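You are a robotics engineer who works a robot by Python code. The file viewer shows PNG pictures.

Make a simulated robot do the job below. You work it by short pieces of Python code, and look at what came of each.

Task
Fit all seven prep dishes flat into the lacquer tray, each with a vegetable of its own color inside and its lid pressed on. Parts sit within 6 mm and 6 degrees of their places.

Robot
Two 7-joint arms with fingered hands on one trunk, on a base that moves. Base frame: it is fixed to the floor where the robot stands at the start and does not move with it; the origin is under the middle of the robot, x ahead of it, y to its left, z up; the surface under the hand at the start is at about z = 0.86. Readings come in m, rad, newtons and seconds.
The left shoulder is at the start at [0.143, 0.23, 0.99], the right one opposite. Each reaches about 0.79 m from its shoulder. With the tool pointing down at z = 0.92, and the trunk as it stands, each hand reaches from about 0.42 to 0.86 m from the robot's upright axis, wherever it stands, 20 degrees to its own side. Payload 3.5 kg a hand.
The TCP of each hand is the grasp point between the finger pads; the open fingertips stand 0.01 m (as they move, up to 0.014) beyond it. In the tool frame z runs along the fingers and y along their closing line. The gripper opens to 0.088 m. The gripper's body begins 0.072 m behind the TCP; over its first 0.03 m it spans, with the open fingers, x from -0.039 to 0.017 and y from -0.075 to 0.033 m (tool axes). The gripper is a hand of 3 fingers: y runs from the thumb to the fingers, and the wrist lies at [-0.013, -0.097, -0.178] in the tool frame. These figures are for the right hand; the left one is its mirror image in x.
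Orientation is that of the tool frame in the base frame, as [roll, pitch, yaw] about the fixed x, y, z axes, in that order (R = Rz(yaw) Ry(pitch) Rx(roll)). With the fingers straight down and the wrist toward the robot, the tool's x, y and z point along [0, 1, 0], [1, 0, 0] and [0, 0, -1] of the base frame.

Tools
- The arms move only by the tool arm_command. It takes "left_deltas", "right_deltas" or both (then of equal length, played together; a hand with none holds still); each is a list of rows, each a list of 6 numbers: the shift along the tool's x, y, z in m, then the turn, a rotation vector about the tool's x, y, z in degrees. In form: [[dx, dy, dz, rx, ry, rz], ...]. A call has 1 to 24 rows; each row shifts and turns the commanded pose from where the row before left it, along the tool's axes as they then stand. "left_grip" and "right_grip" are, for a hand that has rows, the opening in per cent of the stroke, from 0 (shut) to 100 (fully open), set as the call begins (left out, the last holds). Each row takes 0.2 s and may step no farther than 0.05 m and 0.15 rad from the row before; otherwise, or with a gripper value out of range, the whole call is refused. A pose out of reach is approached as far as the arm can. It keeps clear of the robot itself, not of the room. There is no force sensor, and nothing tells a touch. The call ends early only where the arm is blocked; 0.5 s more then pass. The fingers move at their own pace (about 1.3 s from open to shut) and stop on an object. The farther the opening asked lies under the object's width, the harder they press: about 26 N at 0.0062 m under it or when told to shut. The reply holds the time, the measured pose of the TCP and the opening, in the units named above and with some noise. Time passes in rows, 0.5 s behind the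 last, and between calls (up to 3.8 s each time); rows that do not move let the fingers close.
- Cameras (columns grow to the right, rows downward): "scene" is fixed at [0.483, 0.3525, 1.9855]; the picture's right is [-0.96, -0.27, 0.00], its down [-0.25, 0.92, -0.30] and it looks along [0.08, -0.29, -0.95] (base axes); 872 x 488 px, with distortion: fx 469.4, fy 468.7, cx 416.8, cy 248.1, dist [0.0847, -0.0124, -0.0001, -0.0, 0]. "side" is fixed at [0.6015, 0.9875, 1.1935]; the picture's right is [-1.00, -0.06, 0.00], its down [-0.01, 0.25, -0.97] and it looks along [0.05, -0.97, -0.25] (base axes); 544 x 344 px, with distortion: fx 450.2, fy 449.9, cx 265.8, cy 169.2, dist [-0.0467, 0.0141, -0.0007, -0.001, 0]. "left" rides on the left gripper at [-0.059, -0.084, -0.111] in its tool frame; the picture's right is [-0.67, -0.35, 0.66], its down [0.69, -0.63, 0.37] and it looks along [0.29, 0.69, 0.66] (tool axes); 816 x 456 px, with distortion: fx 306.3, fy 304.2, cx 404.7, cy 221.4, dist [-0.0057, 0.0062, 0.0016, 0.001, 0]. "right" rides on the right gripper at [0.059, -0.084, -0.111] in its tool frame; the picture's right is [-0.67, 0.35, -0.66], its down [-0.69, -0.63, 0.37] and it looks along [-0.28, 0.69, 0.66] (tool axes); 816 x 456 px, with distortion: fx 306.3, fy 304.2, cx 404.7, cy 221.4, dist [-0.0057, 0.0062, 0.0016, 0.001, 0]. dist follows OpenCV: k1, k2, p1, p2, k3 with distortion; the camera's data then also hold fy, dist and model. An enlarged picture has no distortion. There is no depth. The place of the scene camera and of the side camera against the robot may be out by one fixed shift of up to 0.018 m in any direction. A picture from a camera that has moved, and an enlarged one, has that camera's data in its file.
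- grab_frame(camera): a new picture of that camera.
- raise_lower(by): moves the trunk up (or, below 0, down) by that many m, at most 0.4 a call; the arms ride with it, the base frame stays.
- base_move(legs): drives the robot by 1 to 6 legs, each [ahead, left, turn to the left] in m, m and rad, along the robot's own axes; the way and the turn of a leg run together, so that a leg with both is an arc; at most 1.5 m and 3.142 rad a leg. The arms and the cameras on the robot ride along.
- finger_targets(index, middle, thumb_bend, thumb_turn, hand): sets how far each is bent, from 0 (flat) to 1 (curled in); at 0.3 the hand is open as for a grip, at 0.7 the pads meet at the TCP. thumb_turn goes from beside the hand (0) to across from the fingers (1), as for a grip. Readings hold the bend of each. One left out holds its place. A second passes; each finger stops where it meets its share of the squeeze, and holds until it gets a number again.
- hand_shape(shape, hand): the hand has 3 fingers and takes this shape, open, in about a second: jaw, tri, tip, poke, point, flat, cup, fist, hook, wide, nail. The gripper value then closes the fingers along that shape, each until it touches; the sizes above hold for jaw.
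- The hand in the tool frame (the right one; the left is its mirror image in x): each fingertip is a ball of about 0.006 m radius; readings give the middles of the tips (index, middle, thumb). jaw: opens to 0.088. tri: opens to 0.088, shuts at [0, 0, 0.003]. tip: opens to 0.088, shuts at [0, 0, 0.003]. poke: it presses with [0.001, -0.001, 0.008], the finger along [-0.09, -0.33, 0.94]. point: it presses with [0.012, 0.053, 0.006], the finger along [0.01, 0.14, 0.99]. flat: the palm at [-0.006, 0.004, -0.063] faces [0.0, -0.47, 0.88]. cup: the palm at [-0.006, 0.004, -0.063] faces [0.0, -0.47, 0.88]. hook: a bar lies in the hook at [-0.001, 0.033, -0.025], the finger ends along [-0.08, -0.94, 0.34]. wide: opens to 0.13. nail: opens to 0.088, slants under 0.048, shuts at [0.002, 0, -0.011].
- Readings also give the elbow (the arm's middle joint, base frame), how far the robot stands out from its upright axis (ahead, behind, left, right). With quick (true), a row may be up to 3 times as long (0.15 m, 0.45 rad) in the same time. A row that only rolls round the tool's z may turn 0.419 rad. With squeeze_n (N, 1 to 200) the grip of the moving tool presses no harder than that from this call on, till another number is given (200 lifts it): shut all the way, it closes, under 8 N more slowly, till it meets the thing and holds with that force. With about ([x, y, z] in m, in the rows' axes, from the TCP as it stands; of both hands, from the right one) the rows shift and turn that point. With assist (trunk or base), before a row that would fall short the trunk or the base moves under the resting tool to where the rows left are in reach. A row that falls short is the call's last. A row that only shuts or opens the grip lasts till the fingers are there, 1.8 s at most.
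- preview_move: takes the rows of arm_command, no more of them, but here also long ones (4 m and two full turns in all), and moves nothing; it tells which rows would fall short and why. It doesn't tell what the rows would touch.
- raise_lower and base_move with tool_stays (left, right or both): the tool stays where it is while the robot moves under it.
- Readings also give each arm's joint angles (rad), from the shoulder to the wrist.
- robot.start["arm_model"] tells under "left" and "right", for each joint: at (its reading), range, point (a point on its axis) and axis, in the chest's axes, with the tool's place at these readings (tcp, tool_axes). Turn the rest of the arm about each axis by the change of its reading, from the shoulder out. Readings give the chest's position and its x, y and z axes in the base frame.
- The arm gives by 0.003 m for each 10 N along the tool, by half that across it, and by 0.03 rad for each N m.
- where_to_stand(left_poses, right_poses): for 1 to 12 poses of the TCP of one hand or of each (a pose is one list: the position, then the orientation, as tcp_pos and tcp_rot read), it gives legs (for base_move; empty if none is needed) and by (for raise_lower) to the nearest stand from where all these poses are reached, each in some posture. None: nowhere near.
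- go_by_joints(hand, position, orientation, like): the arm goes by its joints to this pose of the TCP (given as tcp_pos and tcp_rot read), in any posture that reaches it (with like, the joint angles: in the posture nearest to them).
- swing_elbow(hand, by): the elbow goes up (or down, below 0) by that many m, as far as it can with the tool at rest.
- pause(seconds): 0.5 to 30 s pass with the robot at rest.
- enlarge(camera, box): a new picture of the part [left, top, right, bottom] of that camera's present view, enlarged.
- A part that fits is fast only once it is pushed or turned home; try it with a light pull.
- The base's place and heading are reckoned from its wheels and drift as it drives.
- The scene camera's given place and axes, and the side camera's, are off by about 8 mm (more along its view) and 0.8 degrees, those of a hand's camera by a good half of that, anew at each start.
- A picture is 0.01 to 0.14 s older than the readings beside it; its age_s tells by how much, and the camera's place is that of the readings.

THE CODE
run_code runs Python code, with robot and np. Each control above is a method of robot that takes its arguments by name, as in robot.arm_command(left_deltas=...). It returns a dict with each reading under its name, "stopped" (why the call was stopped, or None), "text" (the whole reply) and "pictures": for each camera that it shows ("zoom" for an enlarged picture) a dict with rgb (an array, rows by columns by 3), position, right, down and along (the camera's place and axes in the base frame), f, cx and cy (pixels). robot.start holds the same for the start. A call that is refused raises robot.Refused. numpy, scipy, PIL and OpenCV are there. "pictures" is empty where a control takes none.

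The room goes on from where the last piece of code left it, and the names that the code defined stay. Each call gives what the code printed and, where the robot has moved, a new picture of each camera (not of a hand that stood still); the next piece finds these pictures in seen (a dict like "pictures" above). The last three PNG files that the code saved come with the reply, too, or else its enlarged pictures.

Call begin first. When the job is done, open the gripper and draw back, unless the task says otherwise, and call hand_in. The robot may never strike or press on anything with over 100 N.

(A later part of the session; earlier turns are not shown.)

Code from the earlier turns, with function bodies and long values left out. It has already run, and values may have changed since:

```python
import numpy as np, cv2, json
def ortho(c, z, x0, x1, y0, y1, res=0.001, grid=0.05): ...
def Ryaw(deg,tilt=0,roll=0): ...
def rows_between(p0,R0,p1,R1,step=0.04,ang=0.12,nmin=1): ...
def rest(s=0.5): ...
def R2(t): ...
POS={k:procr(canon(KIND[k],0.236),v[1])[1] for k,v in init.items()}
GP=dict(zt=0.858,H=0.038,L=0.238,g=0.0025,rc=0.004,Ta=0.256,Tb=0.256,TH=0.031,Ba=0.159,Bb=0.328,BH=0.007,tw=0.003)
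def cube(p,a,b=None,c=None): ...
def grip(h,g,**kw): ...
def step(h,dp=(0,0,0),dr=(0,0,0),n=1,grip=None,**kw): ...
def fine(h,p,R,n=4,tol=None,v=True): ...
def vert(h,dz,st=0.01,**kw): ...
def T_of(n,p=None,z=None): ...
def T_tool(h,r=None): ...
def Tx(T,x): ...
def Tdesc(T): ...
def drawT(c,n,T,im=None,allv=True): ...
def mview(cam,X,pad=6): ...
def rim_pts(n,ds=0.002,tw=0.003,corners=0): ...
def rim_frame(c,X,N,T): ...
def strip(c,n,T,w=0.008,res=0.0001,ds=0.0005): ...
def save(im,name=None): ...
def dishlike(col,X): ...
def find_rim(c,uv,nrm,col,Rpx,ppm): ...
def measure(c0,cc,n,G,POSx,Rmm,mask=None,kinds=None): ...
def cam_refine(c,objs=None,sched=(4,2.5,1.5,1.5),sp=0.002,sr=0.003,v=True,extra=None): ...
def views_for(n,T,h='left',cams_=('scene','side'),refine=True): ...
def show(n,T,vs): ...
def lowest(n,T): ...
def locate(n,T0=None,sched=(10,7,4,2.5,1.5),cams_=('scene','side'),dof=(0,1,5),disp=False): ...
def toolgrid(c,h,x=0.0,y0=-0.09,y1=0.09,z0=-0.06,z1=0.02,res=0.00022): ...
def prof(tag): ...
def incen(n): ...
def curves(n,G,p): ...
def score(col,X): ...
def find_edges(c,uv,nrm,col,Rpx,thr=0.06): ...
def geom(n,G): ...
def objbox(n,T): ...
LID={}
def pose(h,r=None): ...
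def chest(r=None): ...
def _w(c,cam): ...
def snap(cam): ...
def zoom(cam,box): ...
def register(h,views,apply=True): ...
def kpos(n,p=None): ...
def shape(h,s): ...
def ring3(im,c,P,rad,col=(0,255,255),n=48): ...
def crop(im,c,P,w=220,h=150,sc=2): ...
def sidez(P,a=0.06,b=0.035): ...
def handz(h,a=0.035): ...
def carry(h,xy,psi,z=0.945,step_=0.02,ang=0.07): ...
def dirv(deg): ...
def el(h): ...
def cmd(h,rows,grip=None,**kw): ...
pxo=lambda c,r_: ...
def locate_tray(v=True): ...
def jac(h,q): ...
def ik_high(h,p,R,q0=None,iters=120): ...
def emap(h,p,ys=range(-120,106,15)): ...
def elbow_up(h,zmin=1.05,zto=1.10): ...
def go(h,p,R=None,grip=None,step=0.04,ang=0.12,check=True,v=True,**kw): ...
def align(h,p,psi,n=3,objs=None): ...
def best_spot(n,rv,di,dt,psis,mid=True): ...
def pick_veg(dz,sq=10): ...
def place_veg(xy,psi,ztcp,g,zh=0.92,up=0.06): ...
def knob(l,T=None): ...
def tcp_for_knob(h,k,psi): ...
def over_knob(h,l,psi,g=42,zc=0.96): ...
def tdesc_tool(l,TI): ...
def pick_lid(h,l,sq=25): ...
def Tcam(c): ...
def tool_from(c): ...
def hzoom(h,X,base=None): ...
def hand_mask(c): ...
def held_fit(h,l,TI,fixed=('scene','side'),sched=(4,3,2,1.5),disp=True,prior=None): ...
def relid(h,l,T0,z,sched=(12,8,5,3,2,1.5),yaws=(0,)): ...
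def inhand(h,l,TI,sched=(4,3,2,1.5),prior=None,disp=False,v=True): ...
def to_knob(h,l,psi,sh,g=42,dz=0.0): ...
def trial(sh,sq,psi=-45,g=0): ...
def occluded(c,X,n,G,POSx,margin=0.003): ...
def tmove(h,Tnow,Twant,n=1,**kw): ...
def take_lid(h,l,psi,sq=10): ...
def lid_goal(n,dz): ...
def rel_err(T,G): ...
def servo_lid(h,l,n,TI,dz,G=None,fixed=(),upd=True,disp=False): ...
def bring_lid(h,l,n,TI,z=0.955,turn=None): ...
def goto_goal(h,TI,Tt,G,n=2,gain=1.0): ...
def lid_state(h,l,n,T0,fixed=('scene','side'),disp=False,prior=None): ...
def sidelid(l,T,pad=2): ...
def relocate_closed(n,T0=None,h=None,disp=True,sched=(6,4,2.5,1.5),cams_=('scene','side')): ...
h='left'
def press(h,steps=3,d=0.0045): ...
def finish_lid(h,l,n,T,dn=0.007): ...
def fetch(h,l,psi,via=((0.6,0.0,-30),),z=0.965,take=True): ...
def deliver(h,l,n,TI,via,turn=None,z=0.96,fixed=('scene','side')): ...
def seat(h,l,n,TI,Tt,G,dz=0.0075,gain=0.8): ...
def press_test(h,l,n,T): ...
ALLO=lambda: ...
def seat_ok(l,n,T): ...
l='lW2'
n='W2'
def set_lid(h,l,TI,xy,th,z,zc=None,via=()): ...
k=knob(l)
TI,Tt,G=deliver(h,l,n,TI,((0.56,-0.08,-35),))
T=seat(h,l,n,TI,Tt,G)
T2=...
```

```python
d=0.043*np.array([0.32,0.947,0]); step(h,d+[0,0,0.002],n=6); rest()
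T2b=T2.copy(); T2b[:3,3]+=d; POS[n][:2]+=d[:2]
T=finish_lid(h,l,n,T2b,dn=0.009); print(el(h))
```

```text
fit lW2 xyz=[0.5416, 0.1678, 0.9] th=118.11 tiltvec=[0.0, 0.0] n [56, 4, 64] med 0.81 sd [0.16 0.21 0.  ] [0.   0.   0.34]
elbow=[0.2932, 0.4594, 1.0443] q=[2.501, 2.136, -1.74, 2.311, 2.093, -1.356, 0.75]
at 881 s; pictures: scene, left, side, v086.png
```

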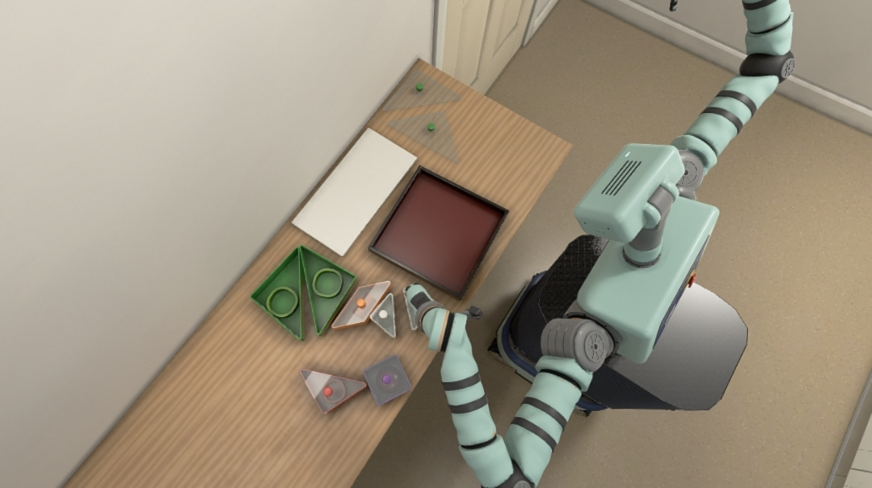

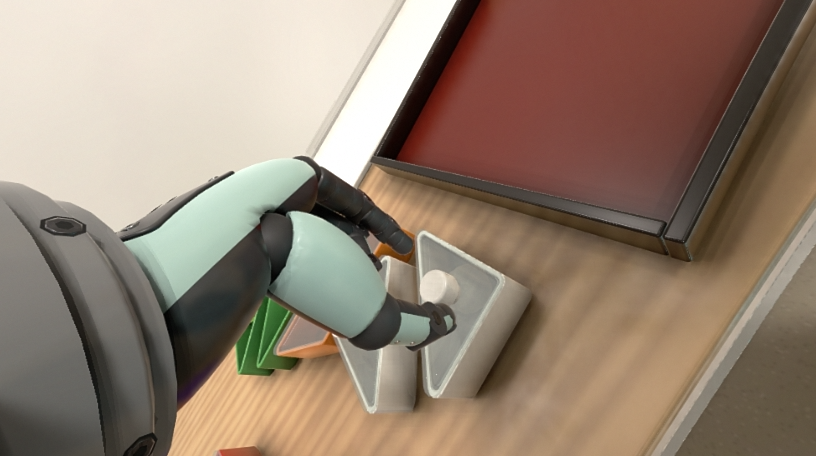

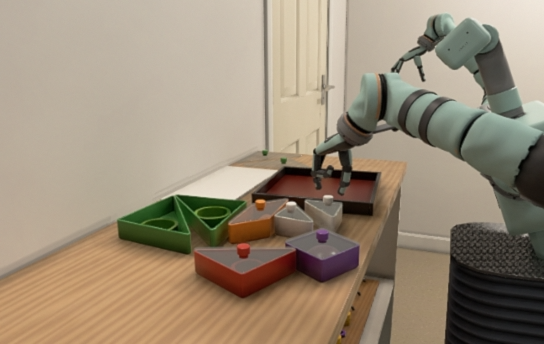

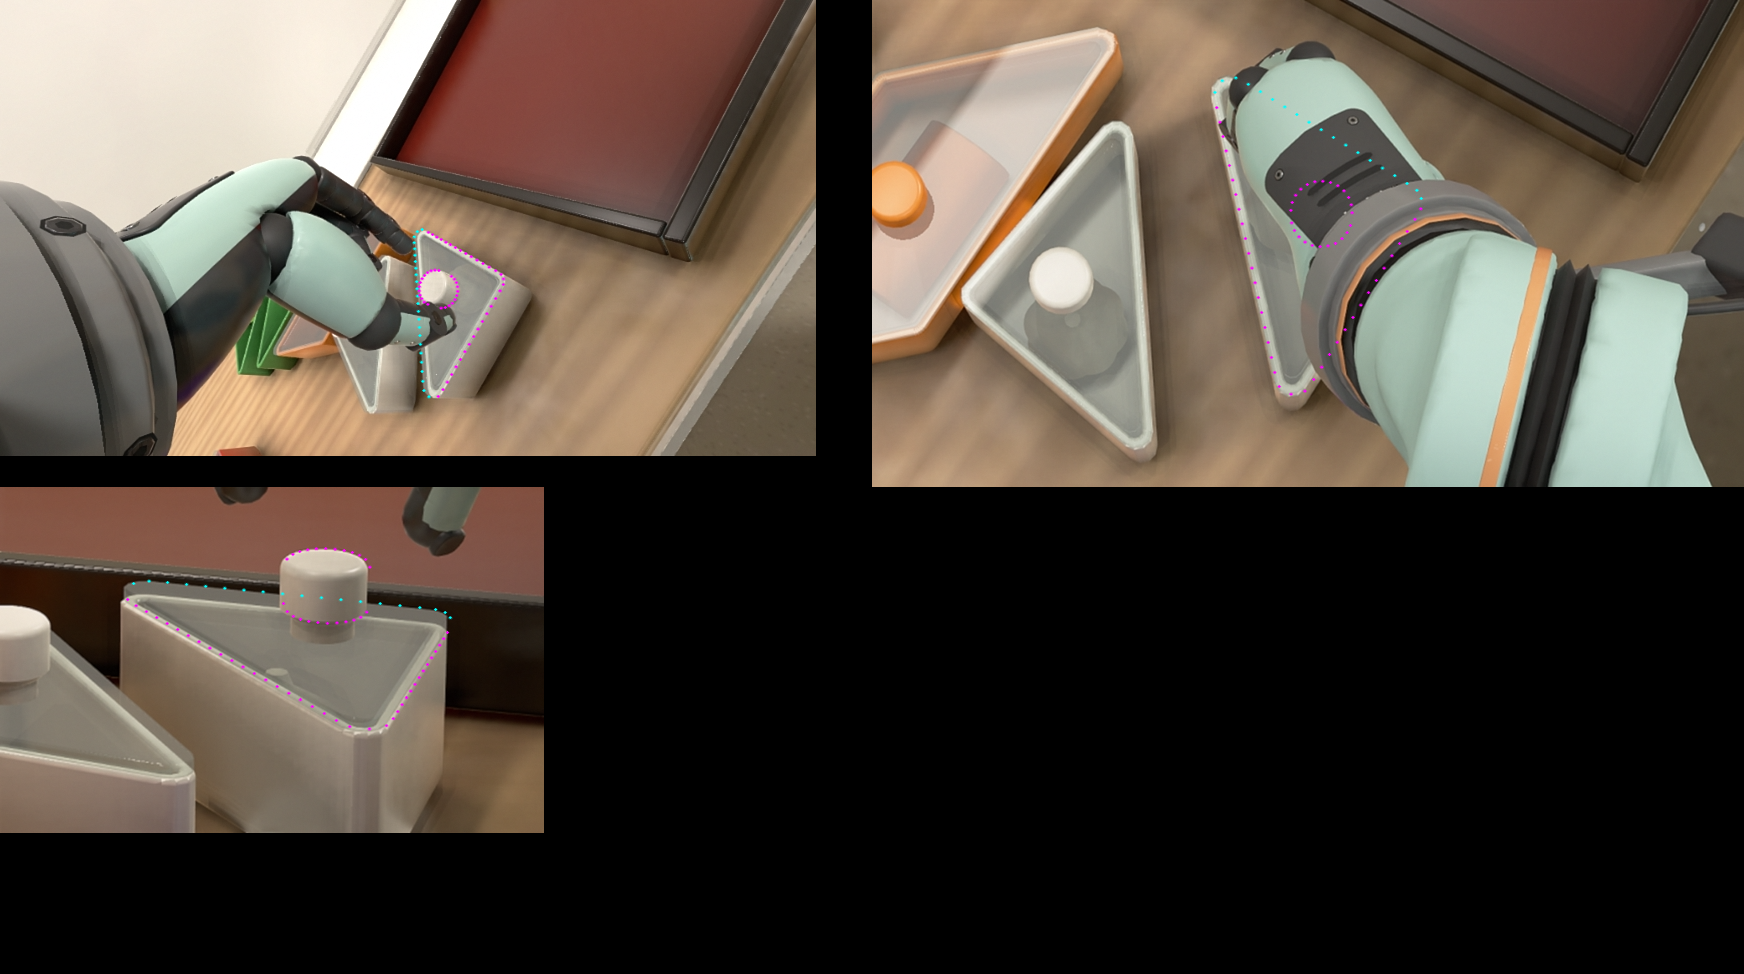

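```python
l='lG2'; n='G2'
elbow_up(h,1.08,1.12)
TI=fetch(h,l,-22,via=((0.6,-0.05,-30),),z=0.96); print(el(h))
```

```text
elbow 1.044 -> 1.119
  elbow 1.030 -> 1.093
t=892.0 left p=[0.6356, -0.3129, 0.9411] yaw=-21.67 zt=[0.001, -0.0, -1.0] w=0.0355 stop=None err [1.2, 0.1, 0.8] [-0.01, -0.03, 0.33] elbow z 1.0822
elbow=[0.4352, 0.0008, 1.0822] q=[2.318, 0.29, -1.499, 0.733, 1.887, -1.501, 1.377]
cam left n 38 med 0.23 true-minus-read at TCP (mm) [0.7 0.5 0. ] rot [ 0.01 -0.02  0.03] sd [0.4 0.5 0.6 1.8 1.8 1.7]
relid lG2 90 xyz=[0.6359, -0.3026, 0.8653] th=163.62 tiltvec=[0.0, 0.0]
last correction [-0.5  0.3  0.1]
    knob base in tool [0.7, -0.9, 11.5] normal tilt(deg) [-0.05, 0.18] yaw -174.36 [[-0.0015, 0.0244, 0.0039], [0.0061, -0.0025, -0.0401], [0.0, -0.0248, 0.002]] 0.0383
    knob base in tool [0.9, -1.9, 12.3] normal tilt(deg) [0.71, -0.04] yaw -174.04 [[0.0007, 0.0123, 0.0037], [0.0064, -0.0027, -0.0455], [0.0001, -0.0148, 0.0022]] 0.0119
    knob base in tool [0.3, -1.3, 13.0] normal tilt(deg) [-6.2, -0.85] yaw -171.34 [[0.0, 0.0111, 0.0044], [0.0076, -0.0026, -0.0488], [-0.0008, -0.0133, 0.0017]] 0.0109
    knob base in tool [0.3, -1.7, 12.8] normal tilt(deg) [-6.61, -0.82] yaw -171.46 [[0.0, 0.0111, 0.0044], [0.0076, -0.0026, -0.0488], [-0.0008, -0.0133, 0.0017]] 0.0109
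elbow=[0.4498, 0.0079, 1.0601] q=[2.238, 0.318, -1.529, 0.869, 1.787, -1.426, 1.459]
at 903 s; pictures: scene, left, side, v087.png, v088.png
```

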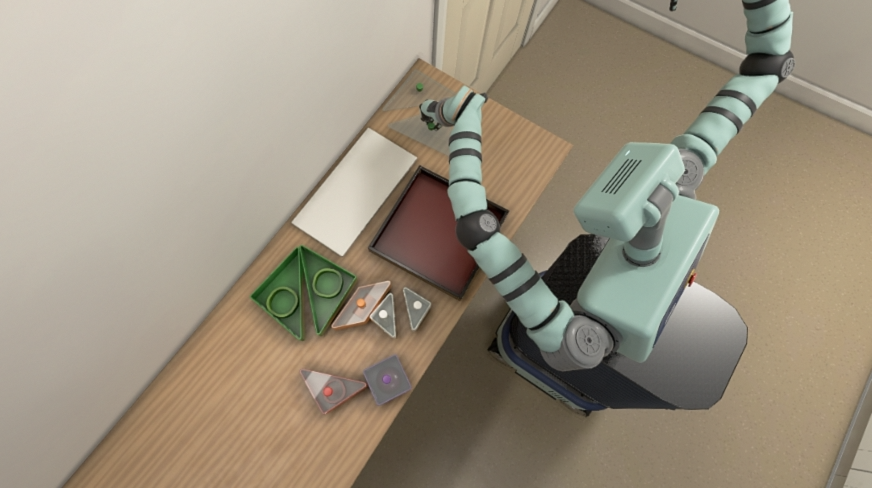

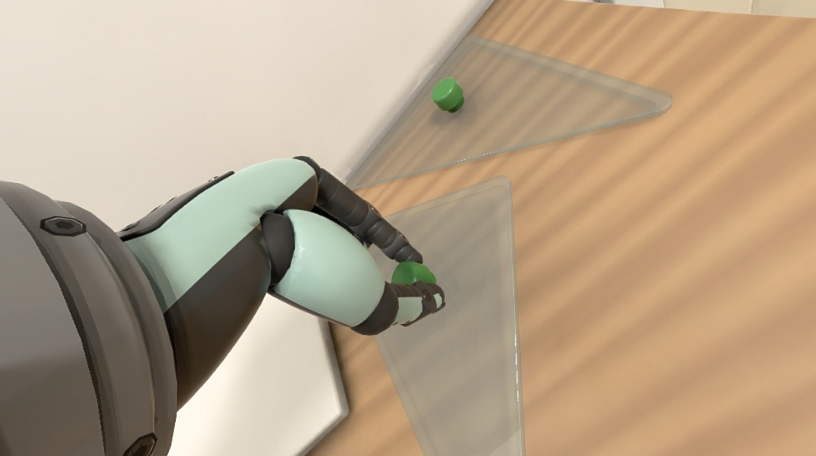

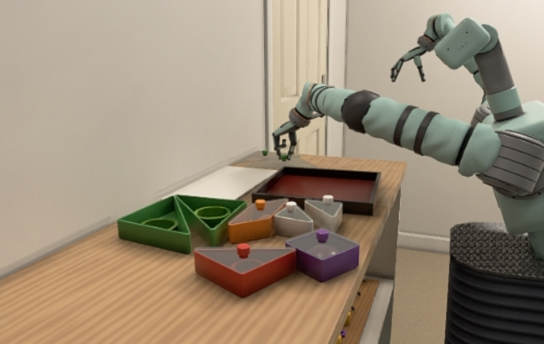

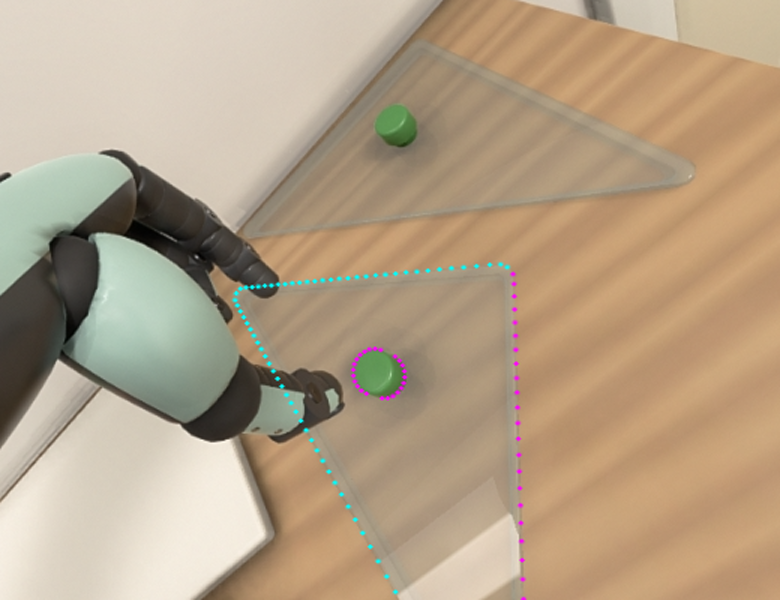

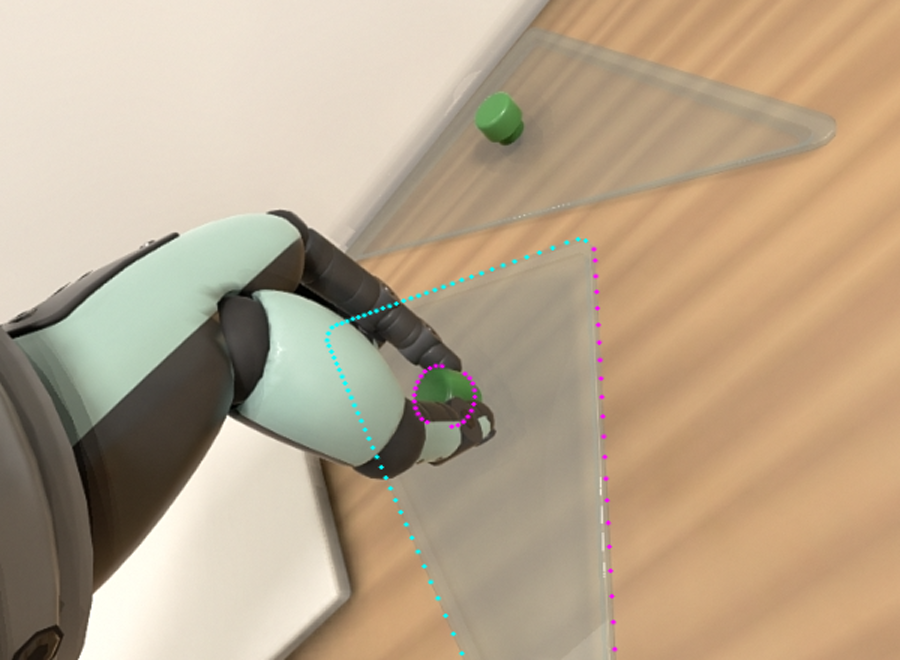

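```python
vert(h,0.03,0.008); rest(); TI=inhand(h,l,TI,sched=(7,5,3,2,1.5))
th=100; kxy=np.array([0.45,-0.305]); xy=kxy-R2(np.radians(th))@incen(l)
print(emap(h,[*kxy,0.88],range(-120,46,15)))
c=set_lid(h,l,TI,xy,th,GP['lz'],zc=0.93,via=((0.52,-0.31,-45),)); print(el(h))
save(drawT(c,l,LID[l],allv=False))
```

```text
knob base in tool [0.3, -1.7, 12.9] normal tilt(deg) [-7.37, -0.85] yaw -171.16 [[0.0, 0.0111, 0.0044], [0.0076, -0.0026, -0.0488], [-0.0008, -0.0133, 0.0017]] 0.011
-120:1.10 -105:1.12 -90:1.12 -75:1.13 -60:1.12 -45:1.13 -30:1.14 -15:1.15 0:1.15 15:1.14 30:1.13
    knob base in tool [0.4, -1.6, 13.3] normal tilt(deg) [-12.21, -1.58] yaw -172.26 [[0.0, 0.0111, 0.0044], [0.0076, -0.0026, -0.0488], [0.0004, -0.0126, 0.002]] 0.0108
    knob base in tool [0.4, -2.0, 12.9] normal tilt(deg) [-11.75, -1.47] yaw -172.03 [[0.0, 0.0111, 0.0044], [0.0076, -0.0026, -0.0488], [0.0004, -0.0126, 0.002]] 0.0108
  set at xyz=[0.4611, -0.3041, 0.8644] th=100.21 tiltvec=[-0.05, -0.49]
numpy/_core/fromnumeric.py:3860: RuntimeWarning: Mean of empty slice.
  return _methods._mean(a, axis=axis, dtype=dtype,
numpy/_core/_methods.py:144: RuntimeWarning: invalid value encountered in scalar divide
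  ret = ret.dtype.type(ret / rcount)
cam left n 0 med nan true-minus-read at TCP (mm) [0. 0. 0.] rot [0. 0. 0.] sd [1.2 1.2 1.2 2.  2.  2. ]
relid lG2 75 xyz=[0.4609, -0.3032, 0.8653] th=100.02 tiltvec=[0.0, 0.0]
elbow=[0.4814, 0.0721, 1.0732] q=[2.173, 0.55, -1.297, 1.637, 1.726, -1.229, 0.742]
at 919 s; pictures: scene, left, side, v089.png
```

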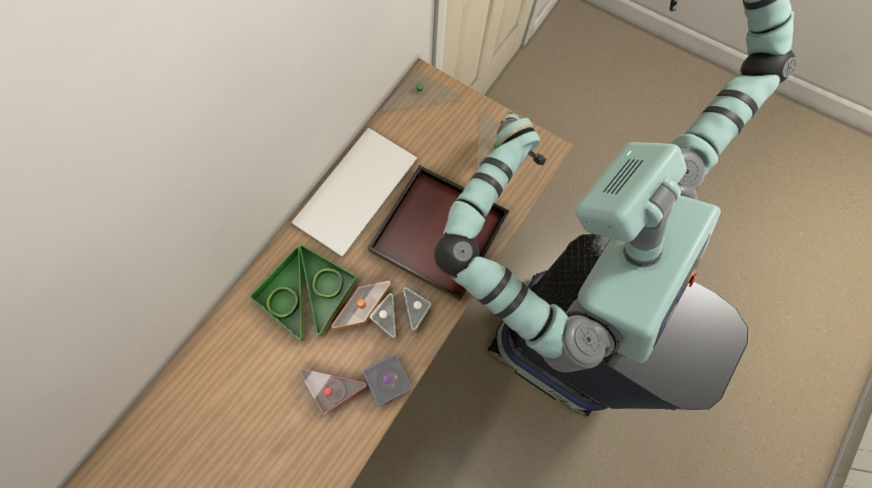

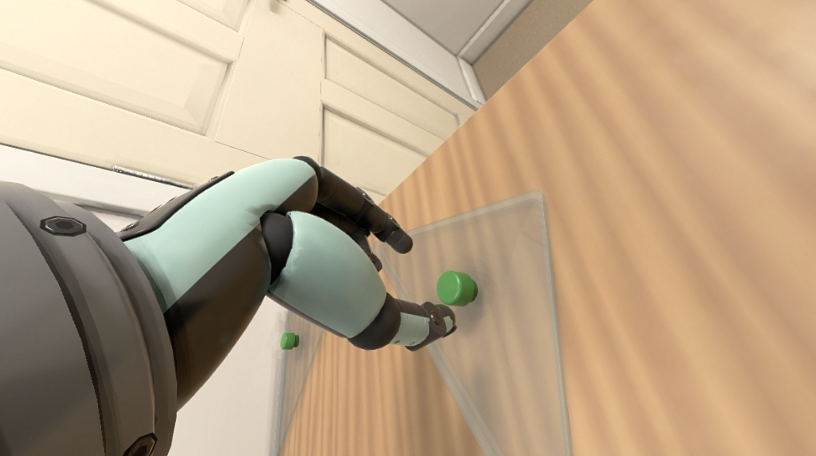

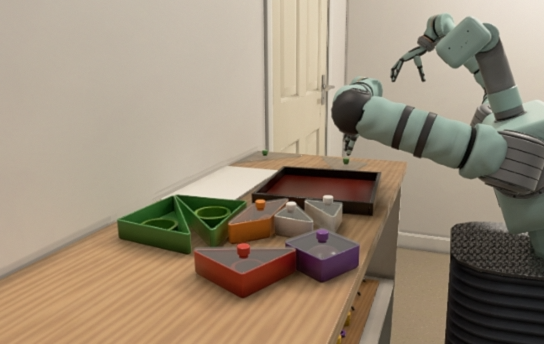

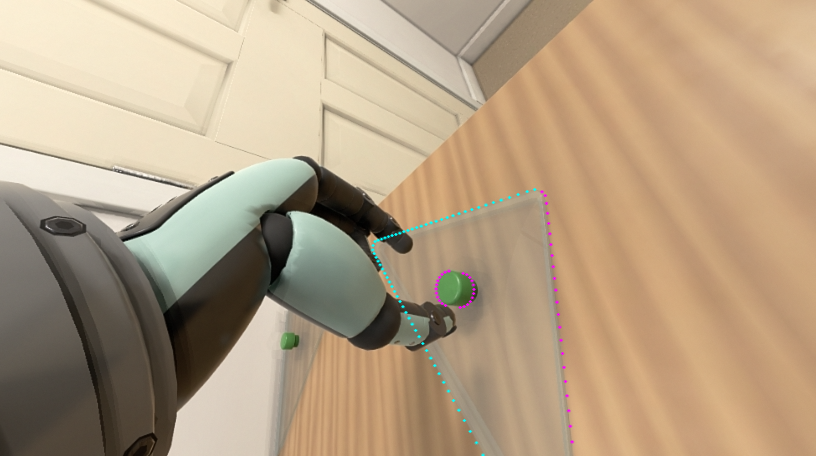

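```python
k=knob(l); vert(h,0.015)
go(h,[*tcp_for_knob(h,k,-40),k[2]+0.06],-40,step=0.03,ang=0.08,v=False)
go(h,[*tcp_for_knob(h,k,10),k[2]+0.05],10,step=0.03,ang=0.08); print(el(h)); c=relid(h,l,LID[l],GP['lz'],sched=(6,4,3,2,1.5))
TI=take_lid(h,l,10); vert(h,0.015,0.005); rest(1.0); TI=inhand(h,l,TI,sched=(6,4,3,2,1.5),disp=True); print(el(h))
```

```text
t=925.6 left p=[0.4527, -0.3072, 0.9138] yaw=9.67 zt=[-0.002, -0.0, -1.0] w=0.0366 stop=None err [-0.6, -2.2, -1.5] [-0.02, 0.09, -0.33] elbow z 1.1561
elbow=[0.3634, -0.0233, 1.1561] q=[2.651, 0.182, -1.798, 1.23, 2.353, -1.815, 2.536]
cam left n 25 med 0.12 true-minus-read at TCP (mm) [-0.3  0.5 -0. ] rot [0.01 0.05 0.02] sd [0.6 1.  1.1 1.5 1.8 1.8]
relid lG2 102 xyz=[0.4607, -0.3061, 0.8653] th=100.10 tiltvec=[0.0, 0.0]
Traceback (most recent call last):
  File "code102", line 4, in <module>
    TI=take_lid(h,l,10); vert(h,0.015,0.005); rest(1.0); TI=inhand(h,l,TI,sched=(6,4,3,2,1.5),disp=True); print(el(h))
  File "code67", line 8, in take_lid
    TI=to_knob(h,l,psi,'tip'); grip(h,0,squeeze_n=sq); rest(); TI=inhand(h,l,TI,sched=(7,5,3,2,1.5))
  File "code65", line 21, in to_knob
    go(h,[*xy,zg+0.022],psi,grip=g,v=False); fine(h,[*xy,zg+0.022],psi,2,v=False); elbow_up(h,1.04)
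    ~~^^^^^^^^^^^^^^^^^^^^^^^^^^^^^^^^^^^^^
  File "code42", line 11, in go
    if not t.startswith('every row is in reach'): raise RuntimeError('unreachable: '+t)
                                                  ^^^^^^^^^^^^^^^^^^^^^^^^^^^^^^^^^^^^^
RuntimeError: unreachable: left hand would fall short: row 1 (row 1: the arm would meet the robot's body; short by 0.009 m and 0.0 rad; another posture of the arm reaches the last pose; with assist the robot looks for a place from which the rows are in reach)
left fingertips at the last pose, as now bent (base frame): [[0.478, -0.302, 0.897], [0.449, -0.299, 0.94], [0.429, -0.311, 0.897]]
at 926 s; pictures: scene, left, side
```

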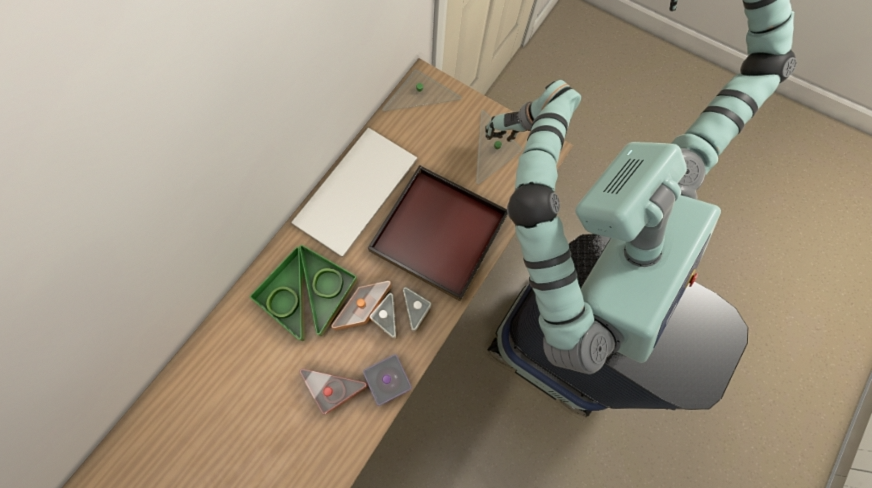

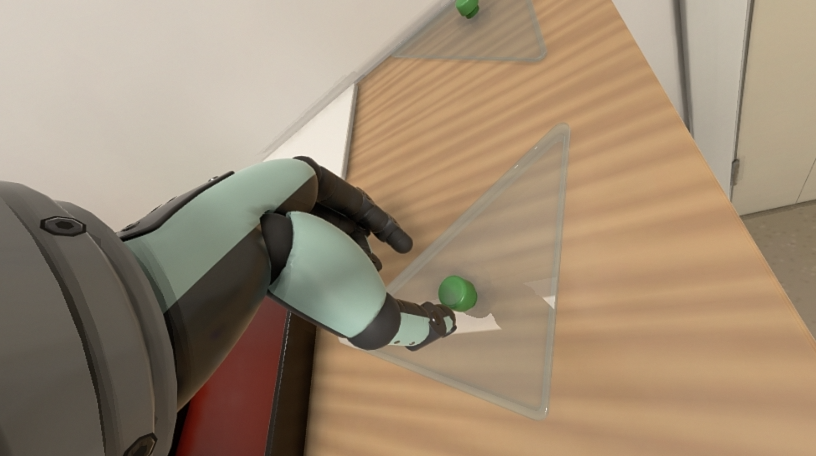

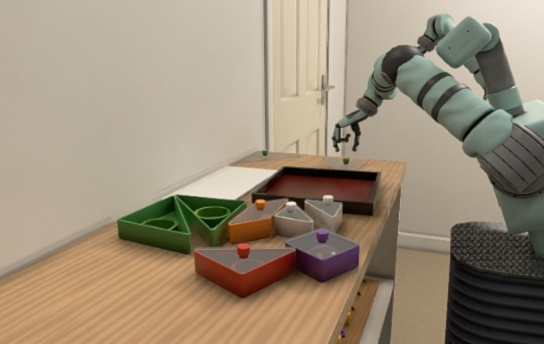

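```python
k=knob(l)
for psi in (5,0,-5,-10,-15,-20):
    p0,R0=pose(h); xy=tcp_for_knob(h,k,psi); R=Ryaw(psi)
    rows=rows_between(p0,R0,np.r_[xy,p0[2]],R,0.03,0.08)+rows_between(np.r_[xy,p0[2]],R,np.r_[xy,k[2]+0.008],R,0.012,0.08)
    print(psi,robot.preview_move(left_deltas=rows)['text'].split('\n')[0][:150])
```

```text
5 left hand would fall short: row 5 (row 5: the arm would meet the robot's body; short by 0.011 m and 0.0 rad; another posture of the arm reaches the la
0 every row is in reach
-5 every row is in reach
-10 every row is in reach
-15 every row is in reach
-20 every row is in reach
at 926 s; pictures: scene, side
```

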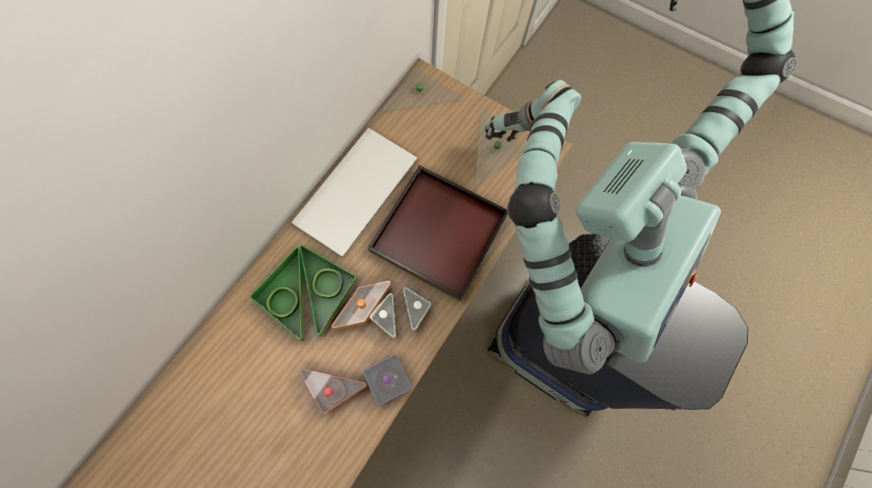

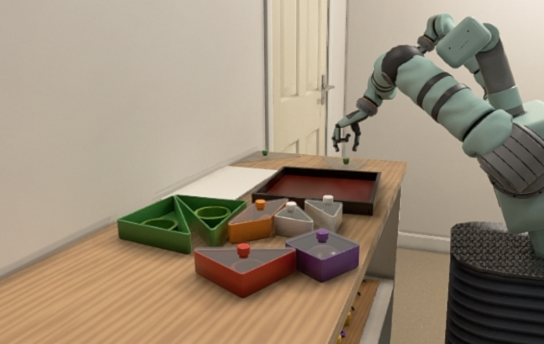

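```python
go(h,[*tcp_for_knob(h,k,-5),pose(h)[0][2]],-5,step=0.03,ang=0.08)
TI=take_lid(h,l,-5); vert(h,0.015,0.005); rest(1.0); TI=inhand(h,l,TI,sched=(6,4,3,2,1.5),disp=True); print(el(h))
```

```text
t=927.1 left p=[0.4528, -0.3072, 0.9151] yaw=-4.43 zt=[0.001, -0.001, -1.0] w=0.0366 stop=None err [-0.2, 1.1, 1.5] [-0.06, -0.03, 0.57] elbow z 1.1549
last correction [-0.6  0.4  0.7]
    knob base in tool [0.3, -0.4, 13.6] normal tilt(deg) [0.17, 0.04] yaw 104.95 [[0.0003, 0.0248, 0.0028], [0.0074, -0.0023, -0.0391], [0.0006, -0.0249, 0.0033]] 0.0366
    knob base in tool [1.0, -0.8, 13.3] normal tilt(deg) [0.33, 0.03] yaw 104.99 [[-0.0004, 0.0128, 0.0031], [0.0076, -0.0032, -0.0474], [-0.0002, -0.0123, 0.0019]] 0.0129
    knob base in tool [0.8, -0.9, 13.5] normal tilt(deg) [-1.45, -1.45] yaw 105.22 [[-0.0004, 0.0128, 0.0031], [0.0077, -0.0017, -0.0493], [-0.0002, -0.0123, 0.0019]] 0.0129
    knob base in tool [0.7, -0.9, 13.3] normal tilt(deg) [-1.23, -1.52] yaw 105.26 [[-0.0004, 0.0128, 0.0031], [0.0077, -0.0017, -0.0493], [-0.0002, -0.0123, 0.0019]] 0.0129
elbow=[0.389, -0.0073, 1.152] q=[2.588, 0.265, -1.723, 1.379, 2.133, -1.681, 2.365]
at 939 s; pictures: scene, left, side, v090.png
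```

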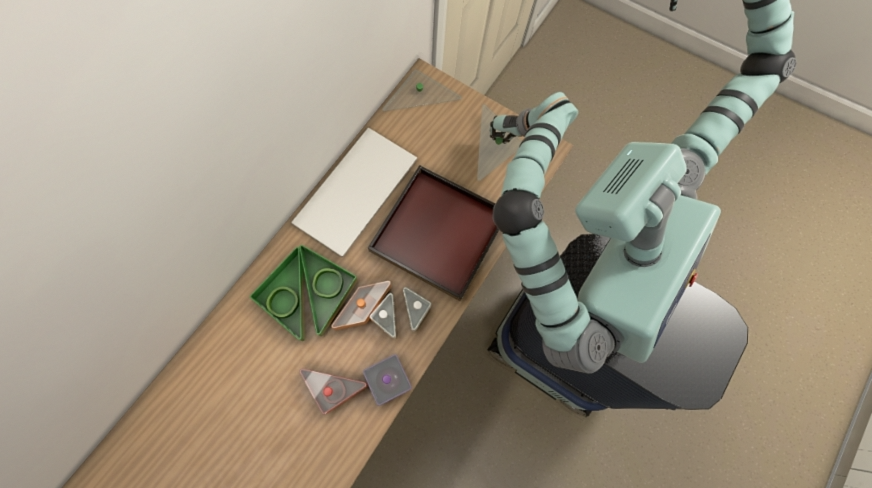

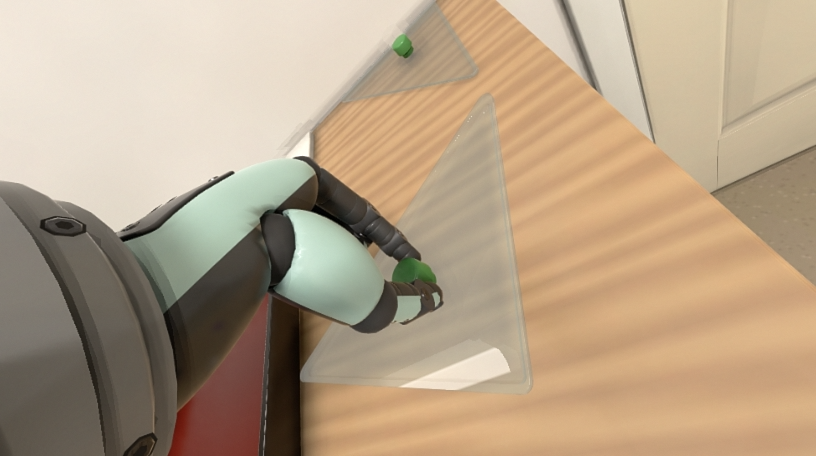

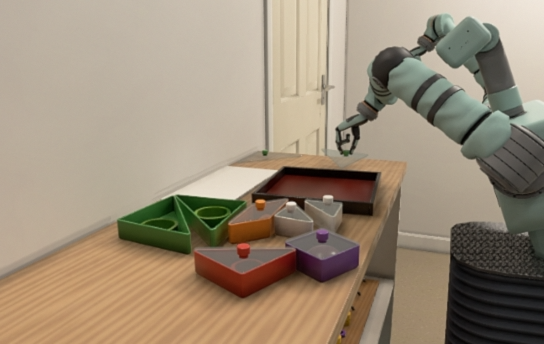

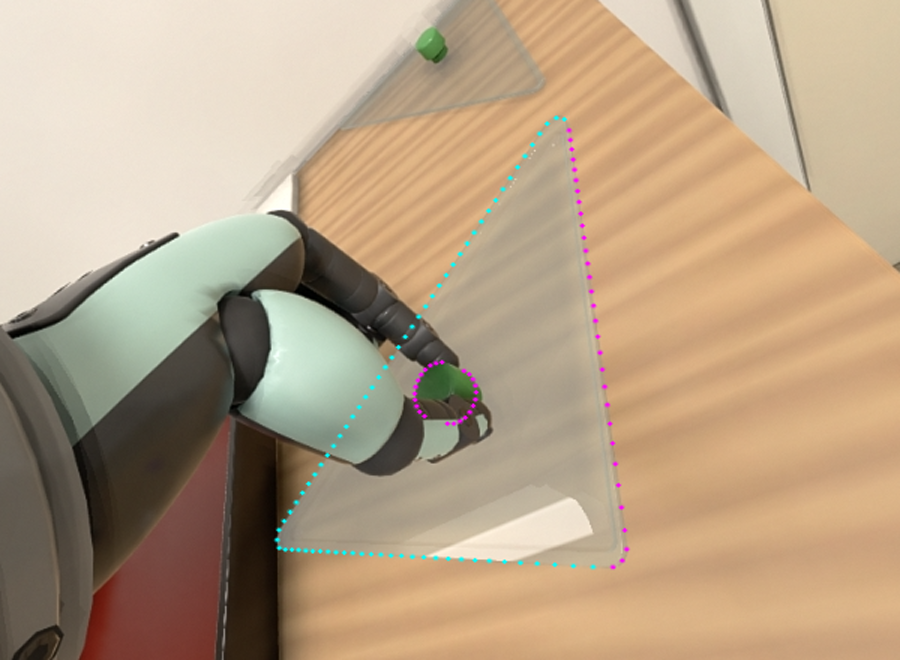

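```python
TI,Tt,G=deliver(h,l,n,TI,((0.55,-0.2,-10),(0.66,0.0,0)),z=0.965); print(el(h))
```

```text
knob base in tool [3.0, -3.5, 12.3] normal tilt(deg) [2.69, -1.26] yaw 104.56 [[-0.0031, -0.0046, 0.0011], [0.0075, -0.0021, -0.0489], [0.0057, 0.0025, -0.0004]] 0.0
t=951.2 left p=[0.7587, 0.1677, 0.9349] yaw=15.97 zt=[0.032, -0.034, -0.999] w=0.0 stop=None elbow=[0.4302, 0.3462, 1.0957] q=[2.238, 1.501, -1.712, 1.536, 1.772, -1.487, 1.604]
    knob base in tool [-0.1, -3.5, 12.2] normal tilt(deg) [6.42, 3.48] yaw 107.04 [[-0.0031, -0.0046, 0.0011], [0.0075, -0.0021, -0.0489], [0.0057, 0.0025, -0.0004]] 0.0
cam left n 203 med 0.69 true-minus-read at TCP (mm) [-0.6 -0.  -0.3] rot [-0.02 -0.05 -0.  ] sd [0.3 0.4 0.2 1.5 1.4 0.9]
  dish seen vs known [ 0.01 -0.14  0.  ] [ 0.    0.   -0.09]
fit lG2 xyz=[0.7629, 0.173, 0.9235] th=122.85 tiltvec=[5.06, -3.82] n [48, 39, 37] med 1.80 sd [0.18 0.2  0.23] [0.22 0.24 0.13]
    knob base in tool [0.2, -4.0, 12.6] normal tilt(deg) [6.38, 3.76] yaw 106.97
  lid minus goal [-0.36 -0.78 12.5 ] [ 4.99 -3.94  2.49]
cam left n 168 med 0.57 true-minus-read at TCP (mm) [-0.9  1.9  0.5] rot [-0.02 -0.08 -0.01] sd [0.3 0.4 0.2 1.5 1.5 0.9]
  dish seen vs known [-0.04 -0.31  0.  ] [ 0.    0.   -0.09]
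fit lG2 xyz=[0.7636, 0.1742, 0.9104] th=120.45 tiltvec=[-0.27, 0.14] n [65, 39, 42] med 1.49 sd [0.13 0.16 0.28] [0.24 0.27 0.12]
    knob base in tool [1.6, -4.2, 13.0] normal tilt(deg) [6.48, 3.47] yaw 107.29
  lid minus goal [0.47 0.65 3.4 ] [-0.27  0.14  0.2 ]
cam left n 164 med 0.61 true-minus-read at TCP (mm) [-0.6  1.4  0.4] rot [ 0.02 -0.06 -0.05] sd [0.3 0.4 0.2 1.5 1.5 0.9]
  dish seen vs known [-0.02 -0.22  0.  ] [ 0.    0.   -0.09]
fit lG2 xyz=[0.7627, 0.1733, 0.907] th=120.07 tiltvec=[-0.28, 0.1] n [60, 41, 41] med 1.30 sd [0.12 0.23 0.21] [0.23 0.23 0.12]
    knob base in tool [1.9, -4.4, 12.7] normal tilt(deg) [6.49, 3.53] yaw 107.44
  lid minus goal [-0.5  -0.39  0.01] [-0.28  0.1  -0.17]
elbow=[0.428, 0.3479, 1.0902] q=[2.213, 1.511, -1.731, 1.478, 1.874, -1.374, 1.454]
at 954 s; pictures: scene, left, side, v091.png, v092.png
```

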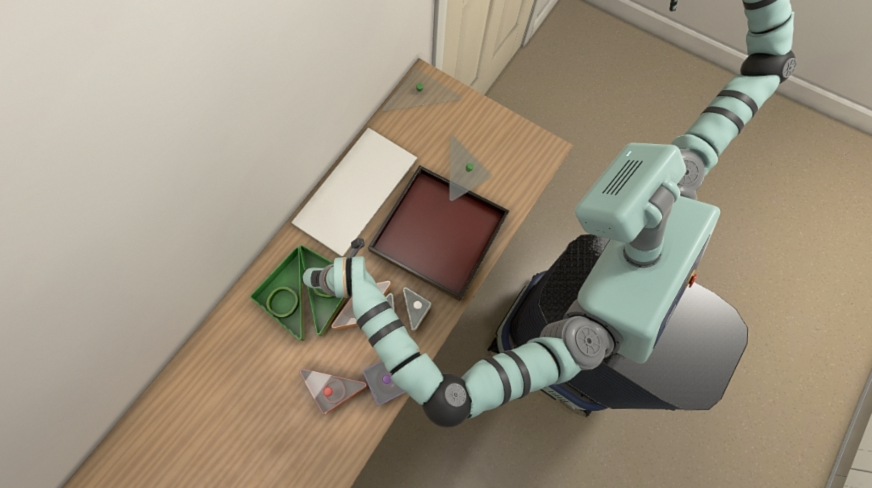

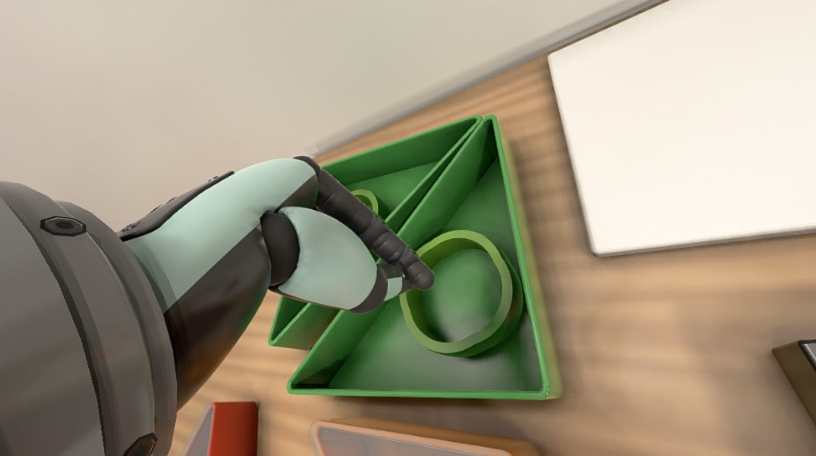

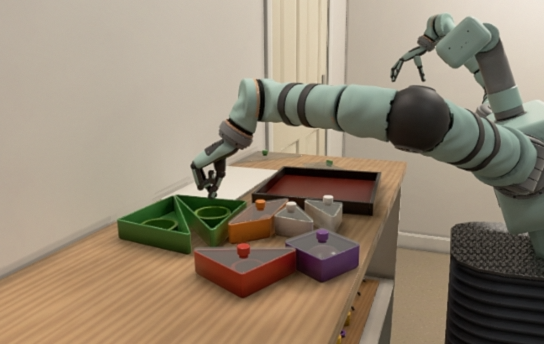

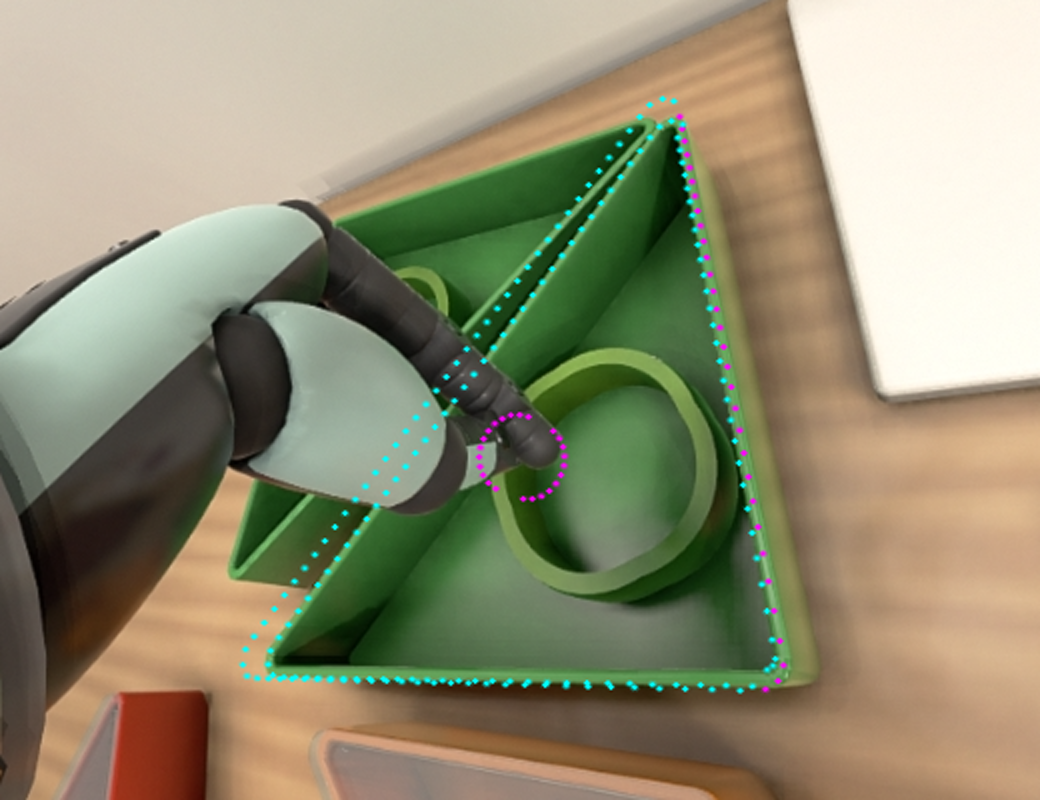

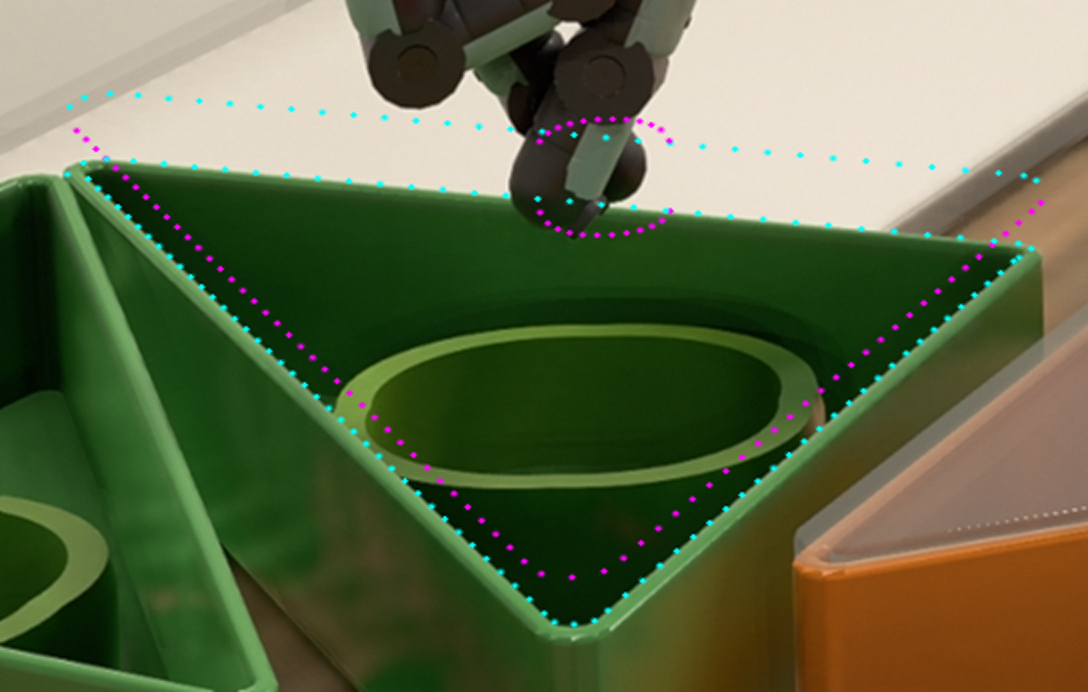

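```python
vert(h,0.05,0.012); go(h,[0.70,0.25,0.975],10,grip=42)
X=cube(np.array([0.51,-0.22,0.88]),0.13,0.15,0.02)
cs=mview('scene',X); cd=mview('side',X)
save(cs['rgb']); save(cv2.resize(cd['rgb'],None,fx=2,fy=2,interpolation=cv2.INTER_CUBIC))
save(ortho(cs,0.885,0.38,0.64,-0.36,-0.08,res=0.0003,grid=0.02))
locate_tray(); print(POS['T'],np.degrees(POS['T'][2]))
```

```text
t=956.7 left p=[0.7008, 0.2532, 0.9754] yaw=10.36 zt=[0.005, -0.001, -1.0] w=0.0341 stop=None err [0.8, 3.2, 0.4] [-0.07, -0.28, 0.36] elbow z 1.0876
fit T xyz=[0.5383, -0.0356, 0.888] th=-13.92 tiltvec=[0.0, 0.0] n [221, 241, 63, 84, 57, 36] med 0.32 sd [0.05 0.05 0.  ] [0.   0.   0.03]
[ 0.538319   -0.03555286 -0.24288419] -13.916238743754223
at 957 s; pictures: scene, left, side, v093.png, v094.png, v095.png
```

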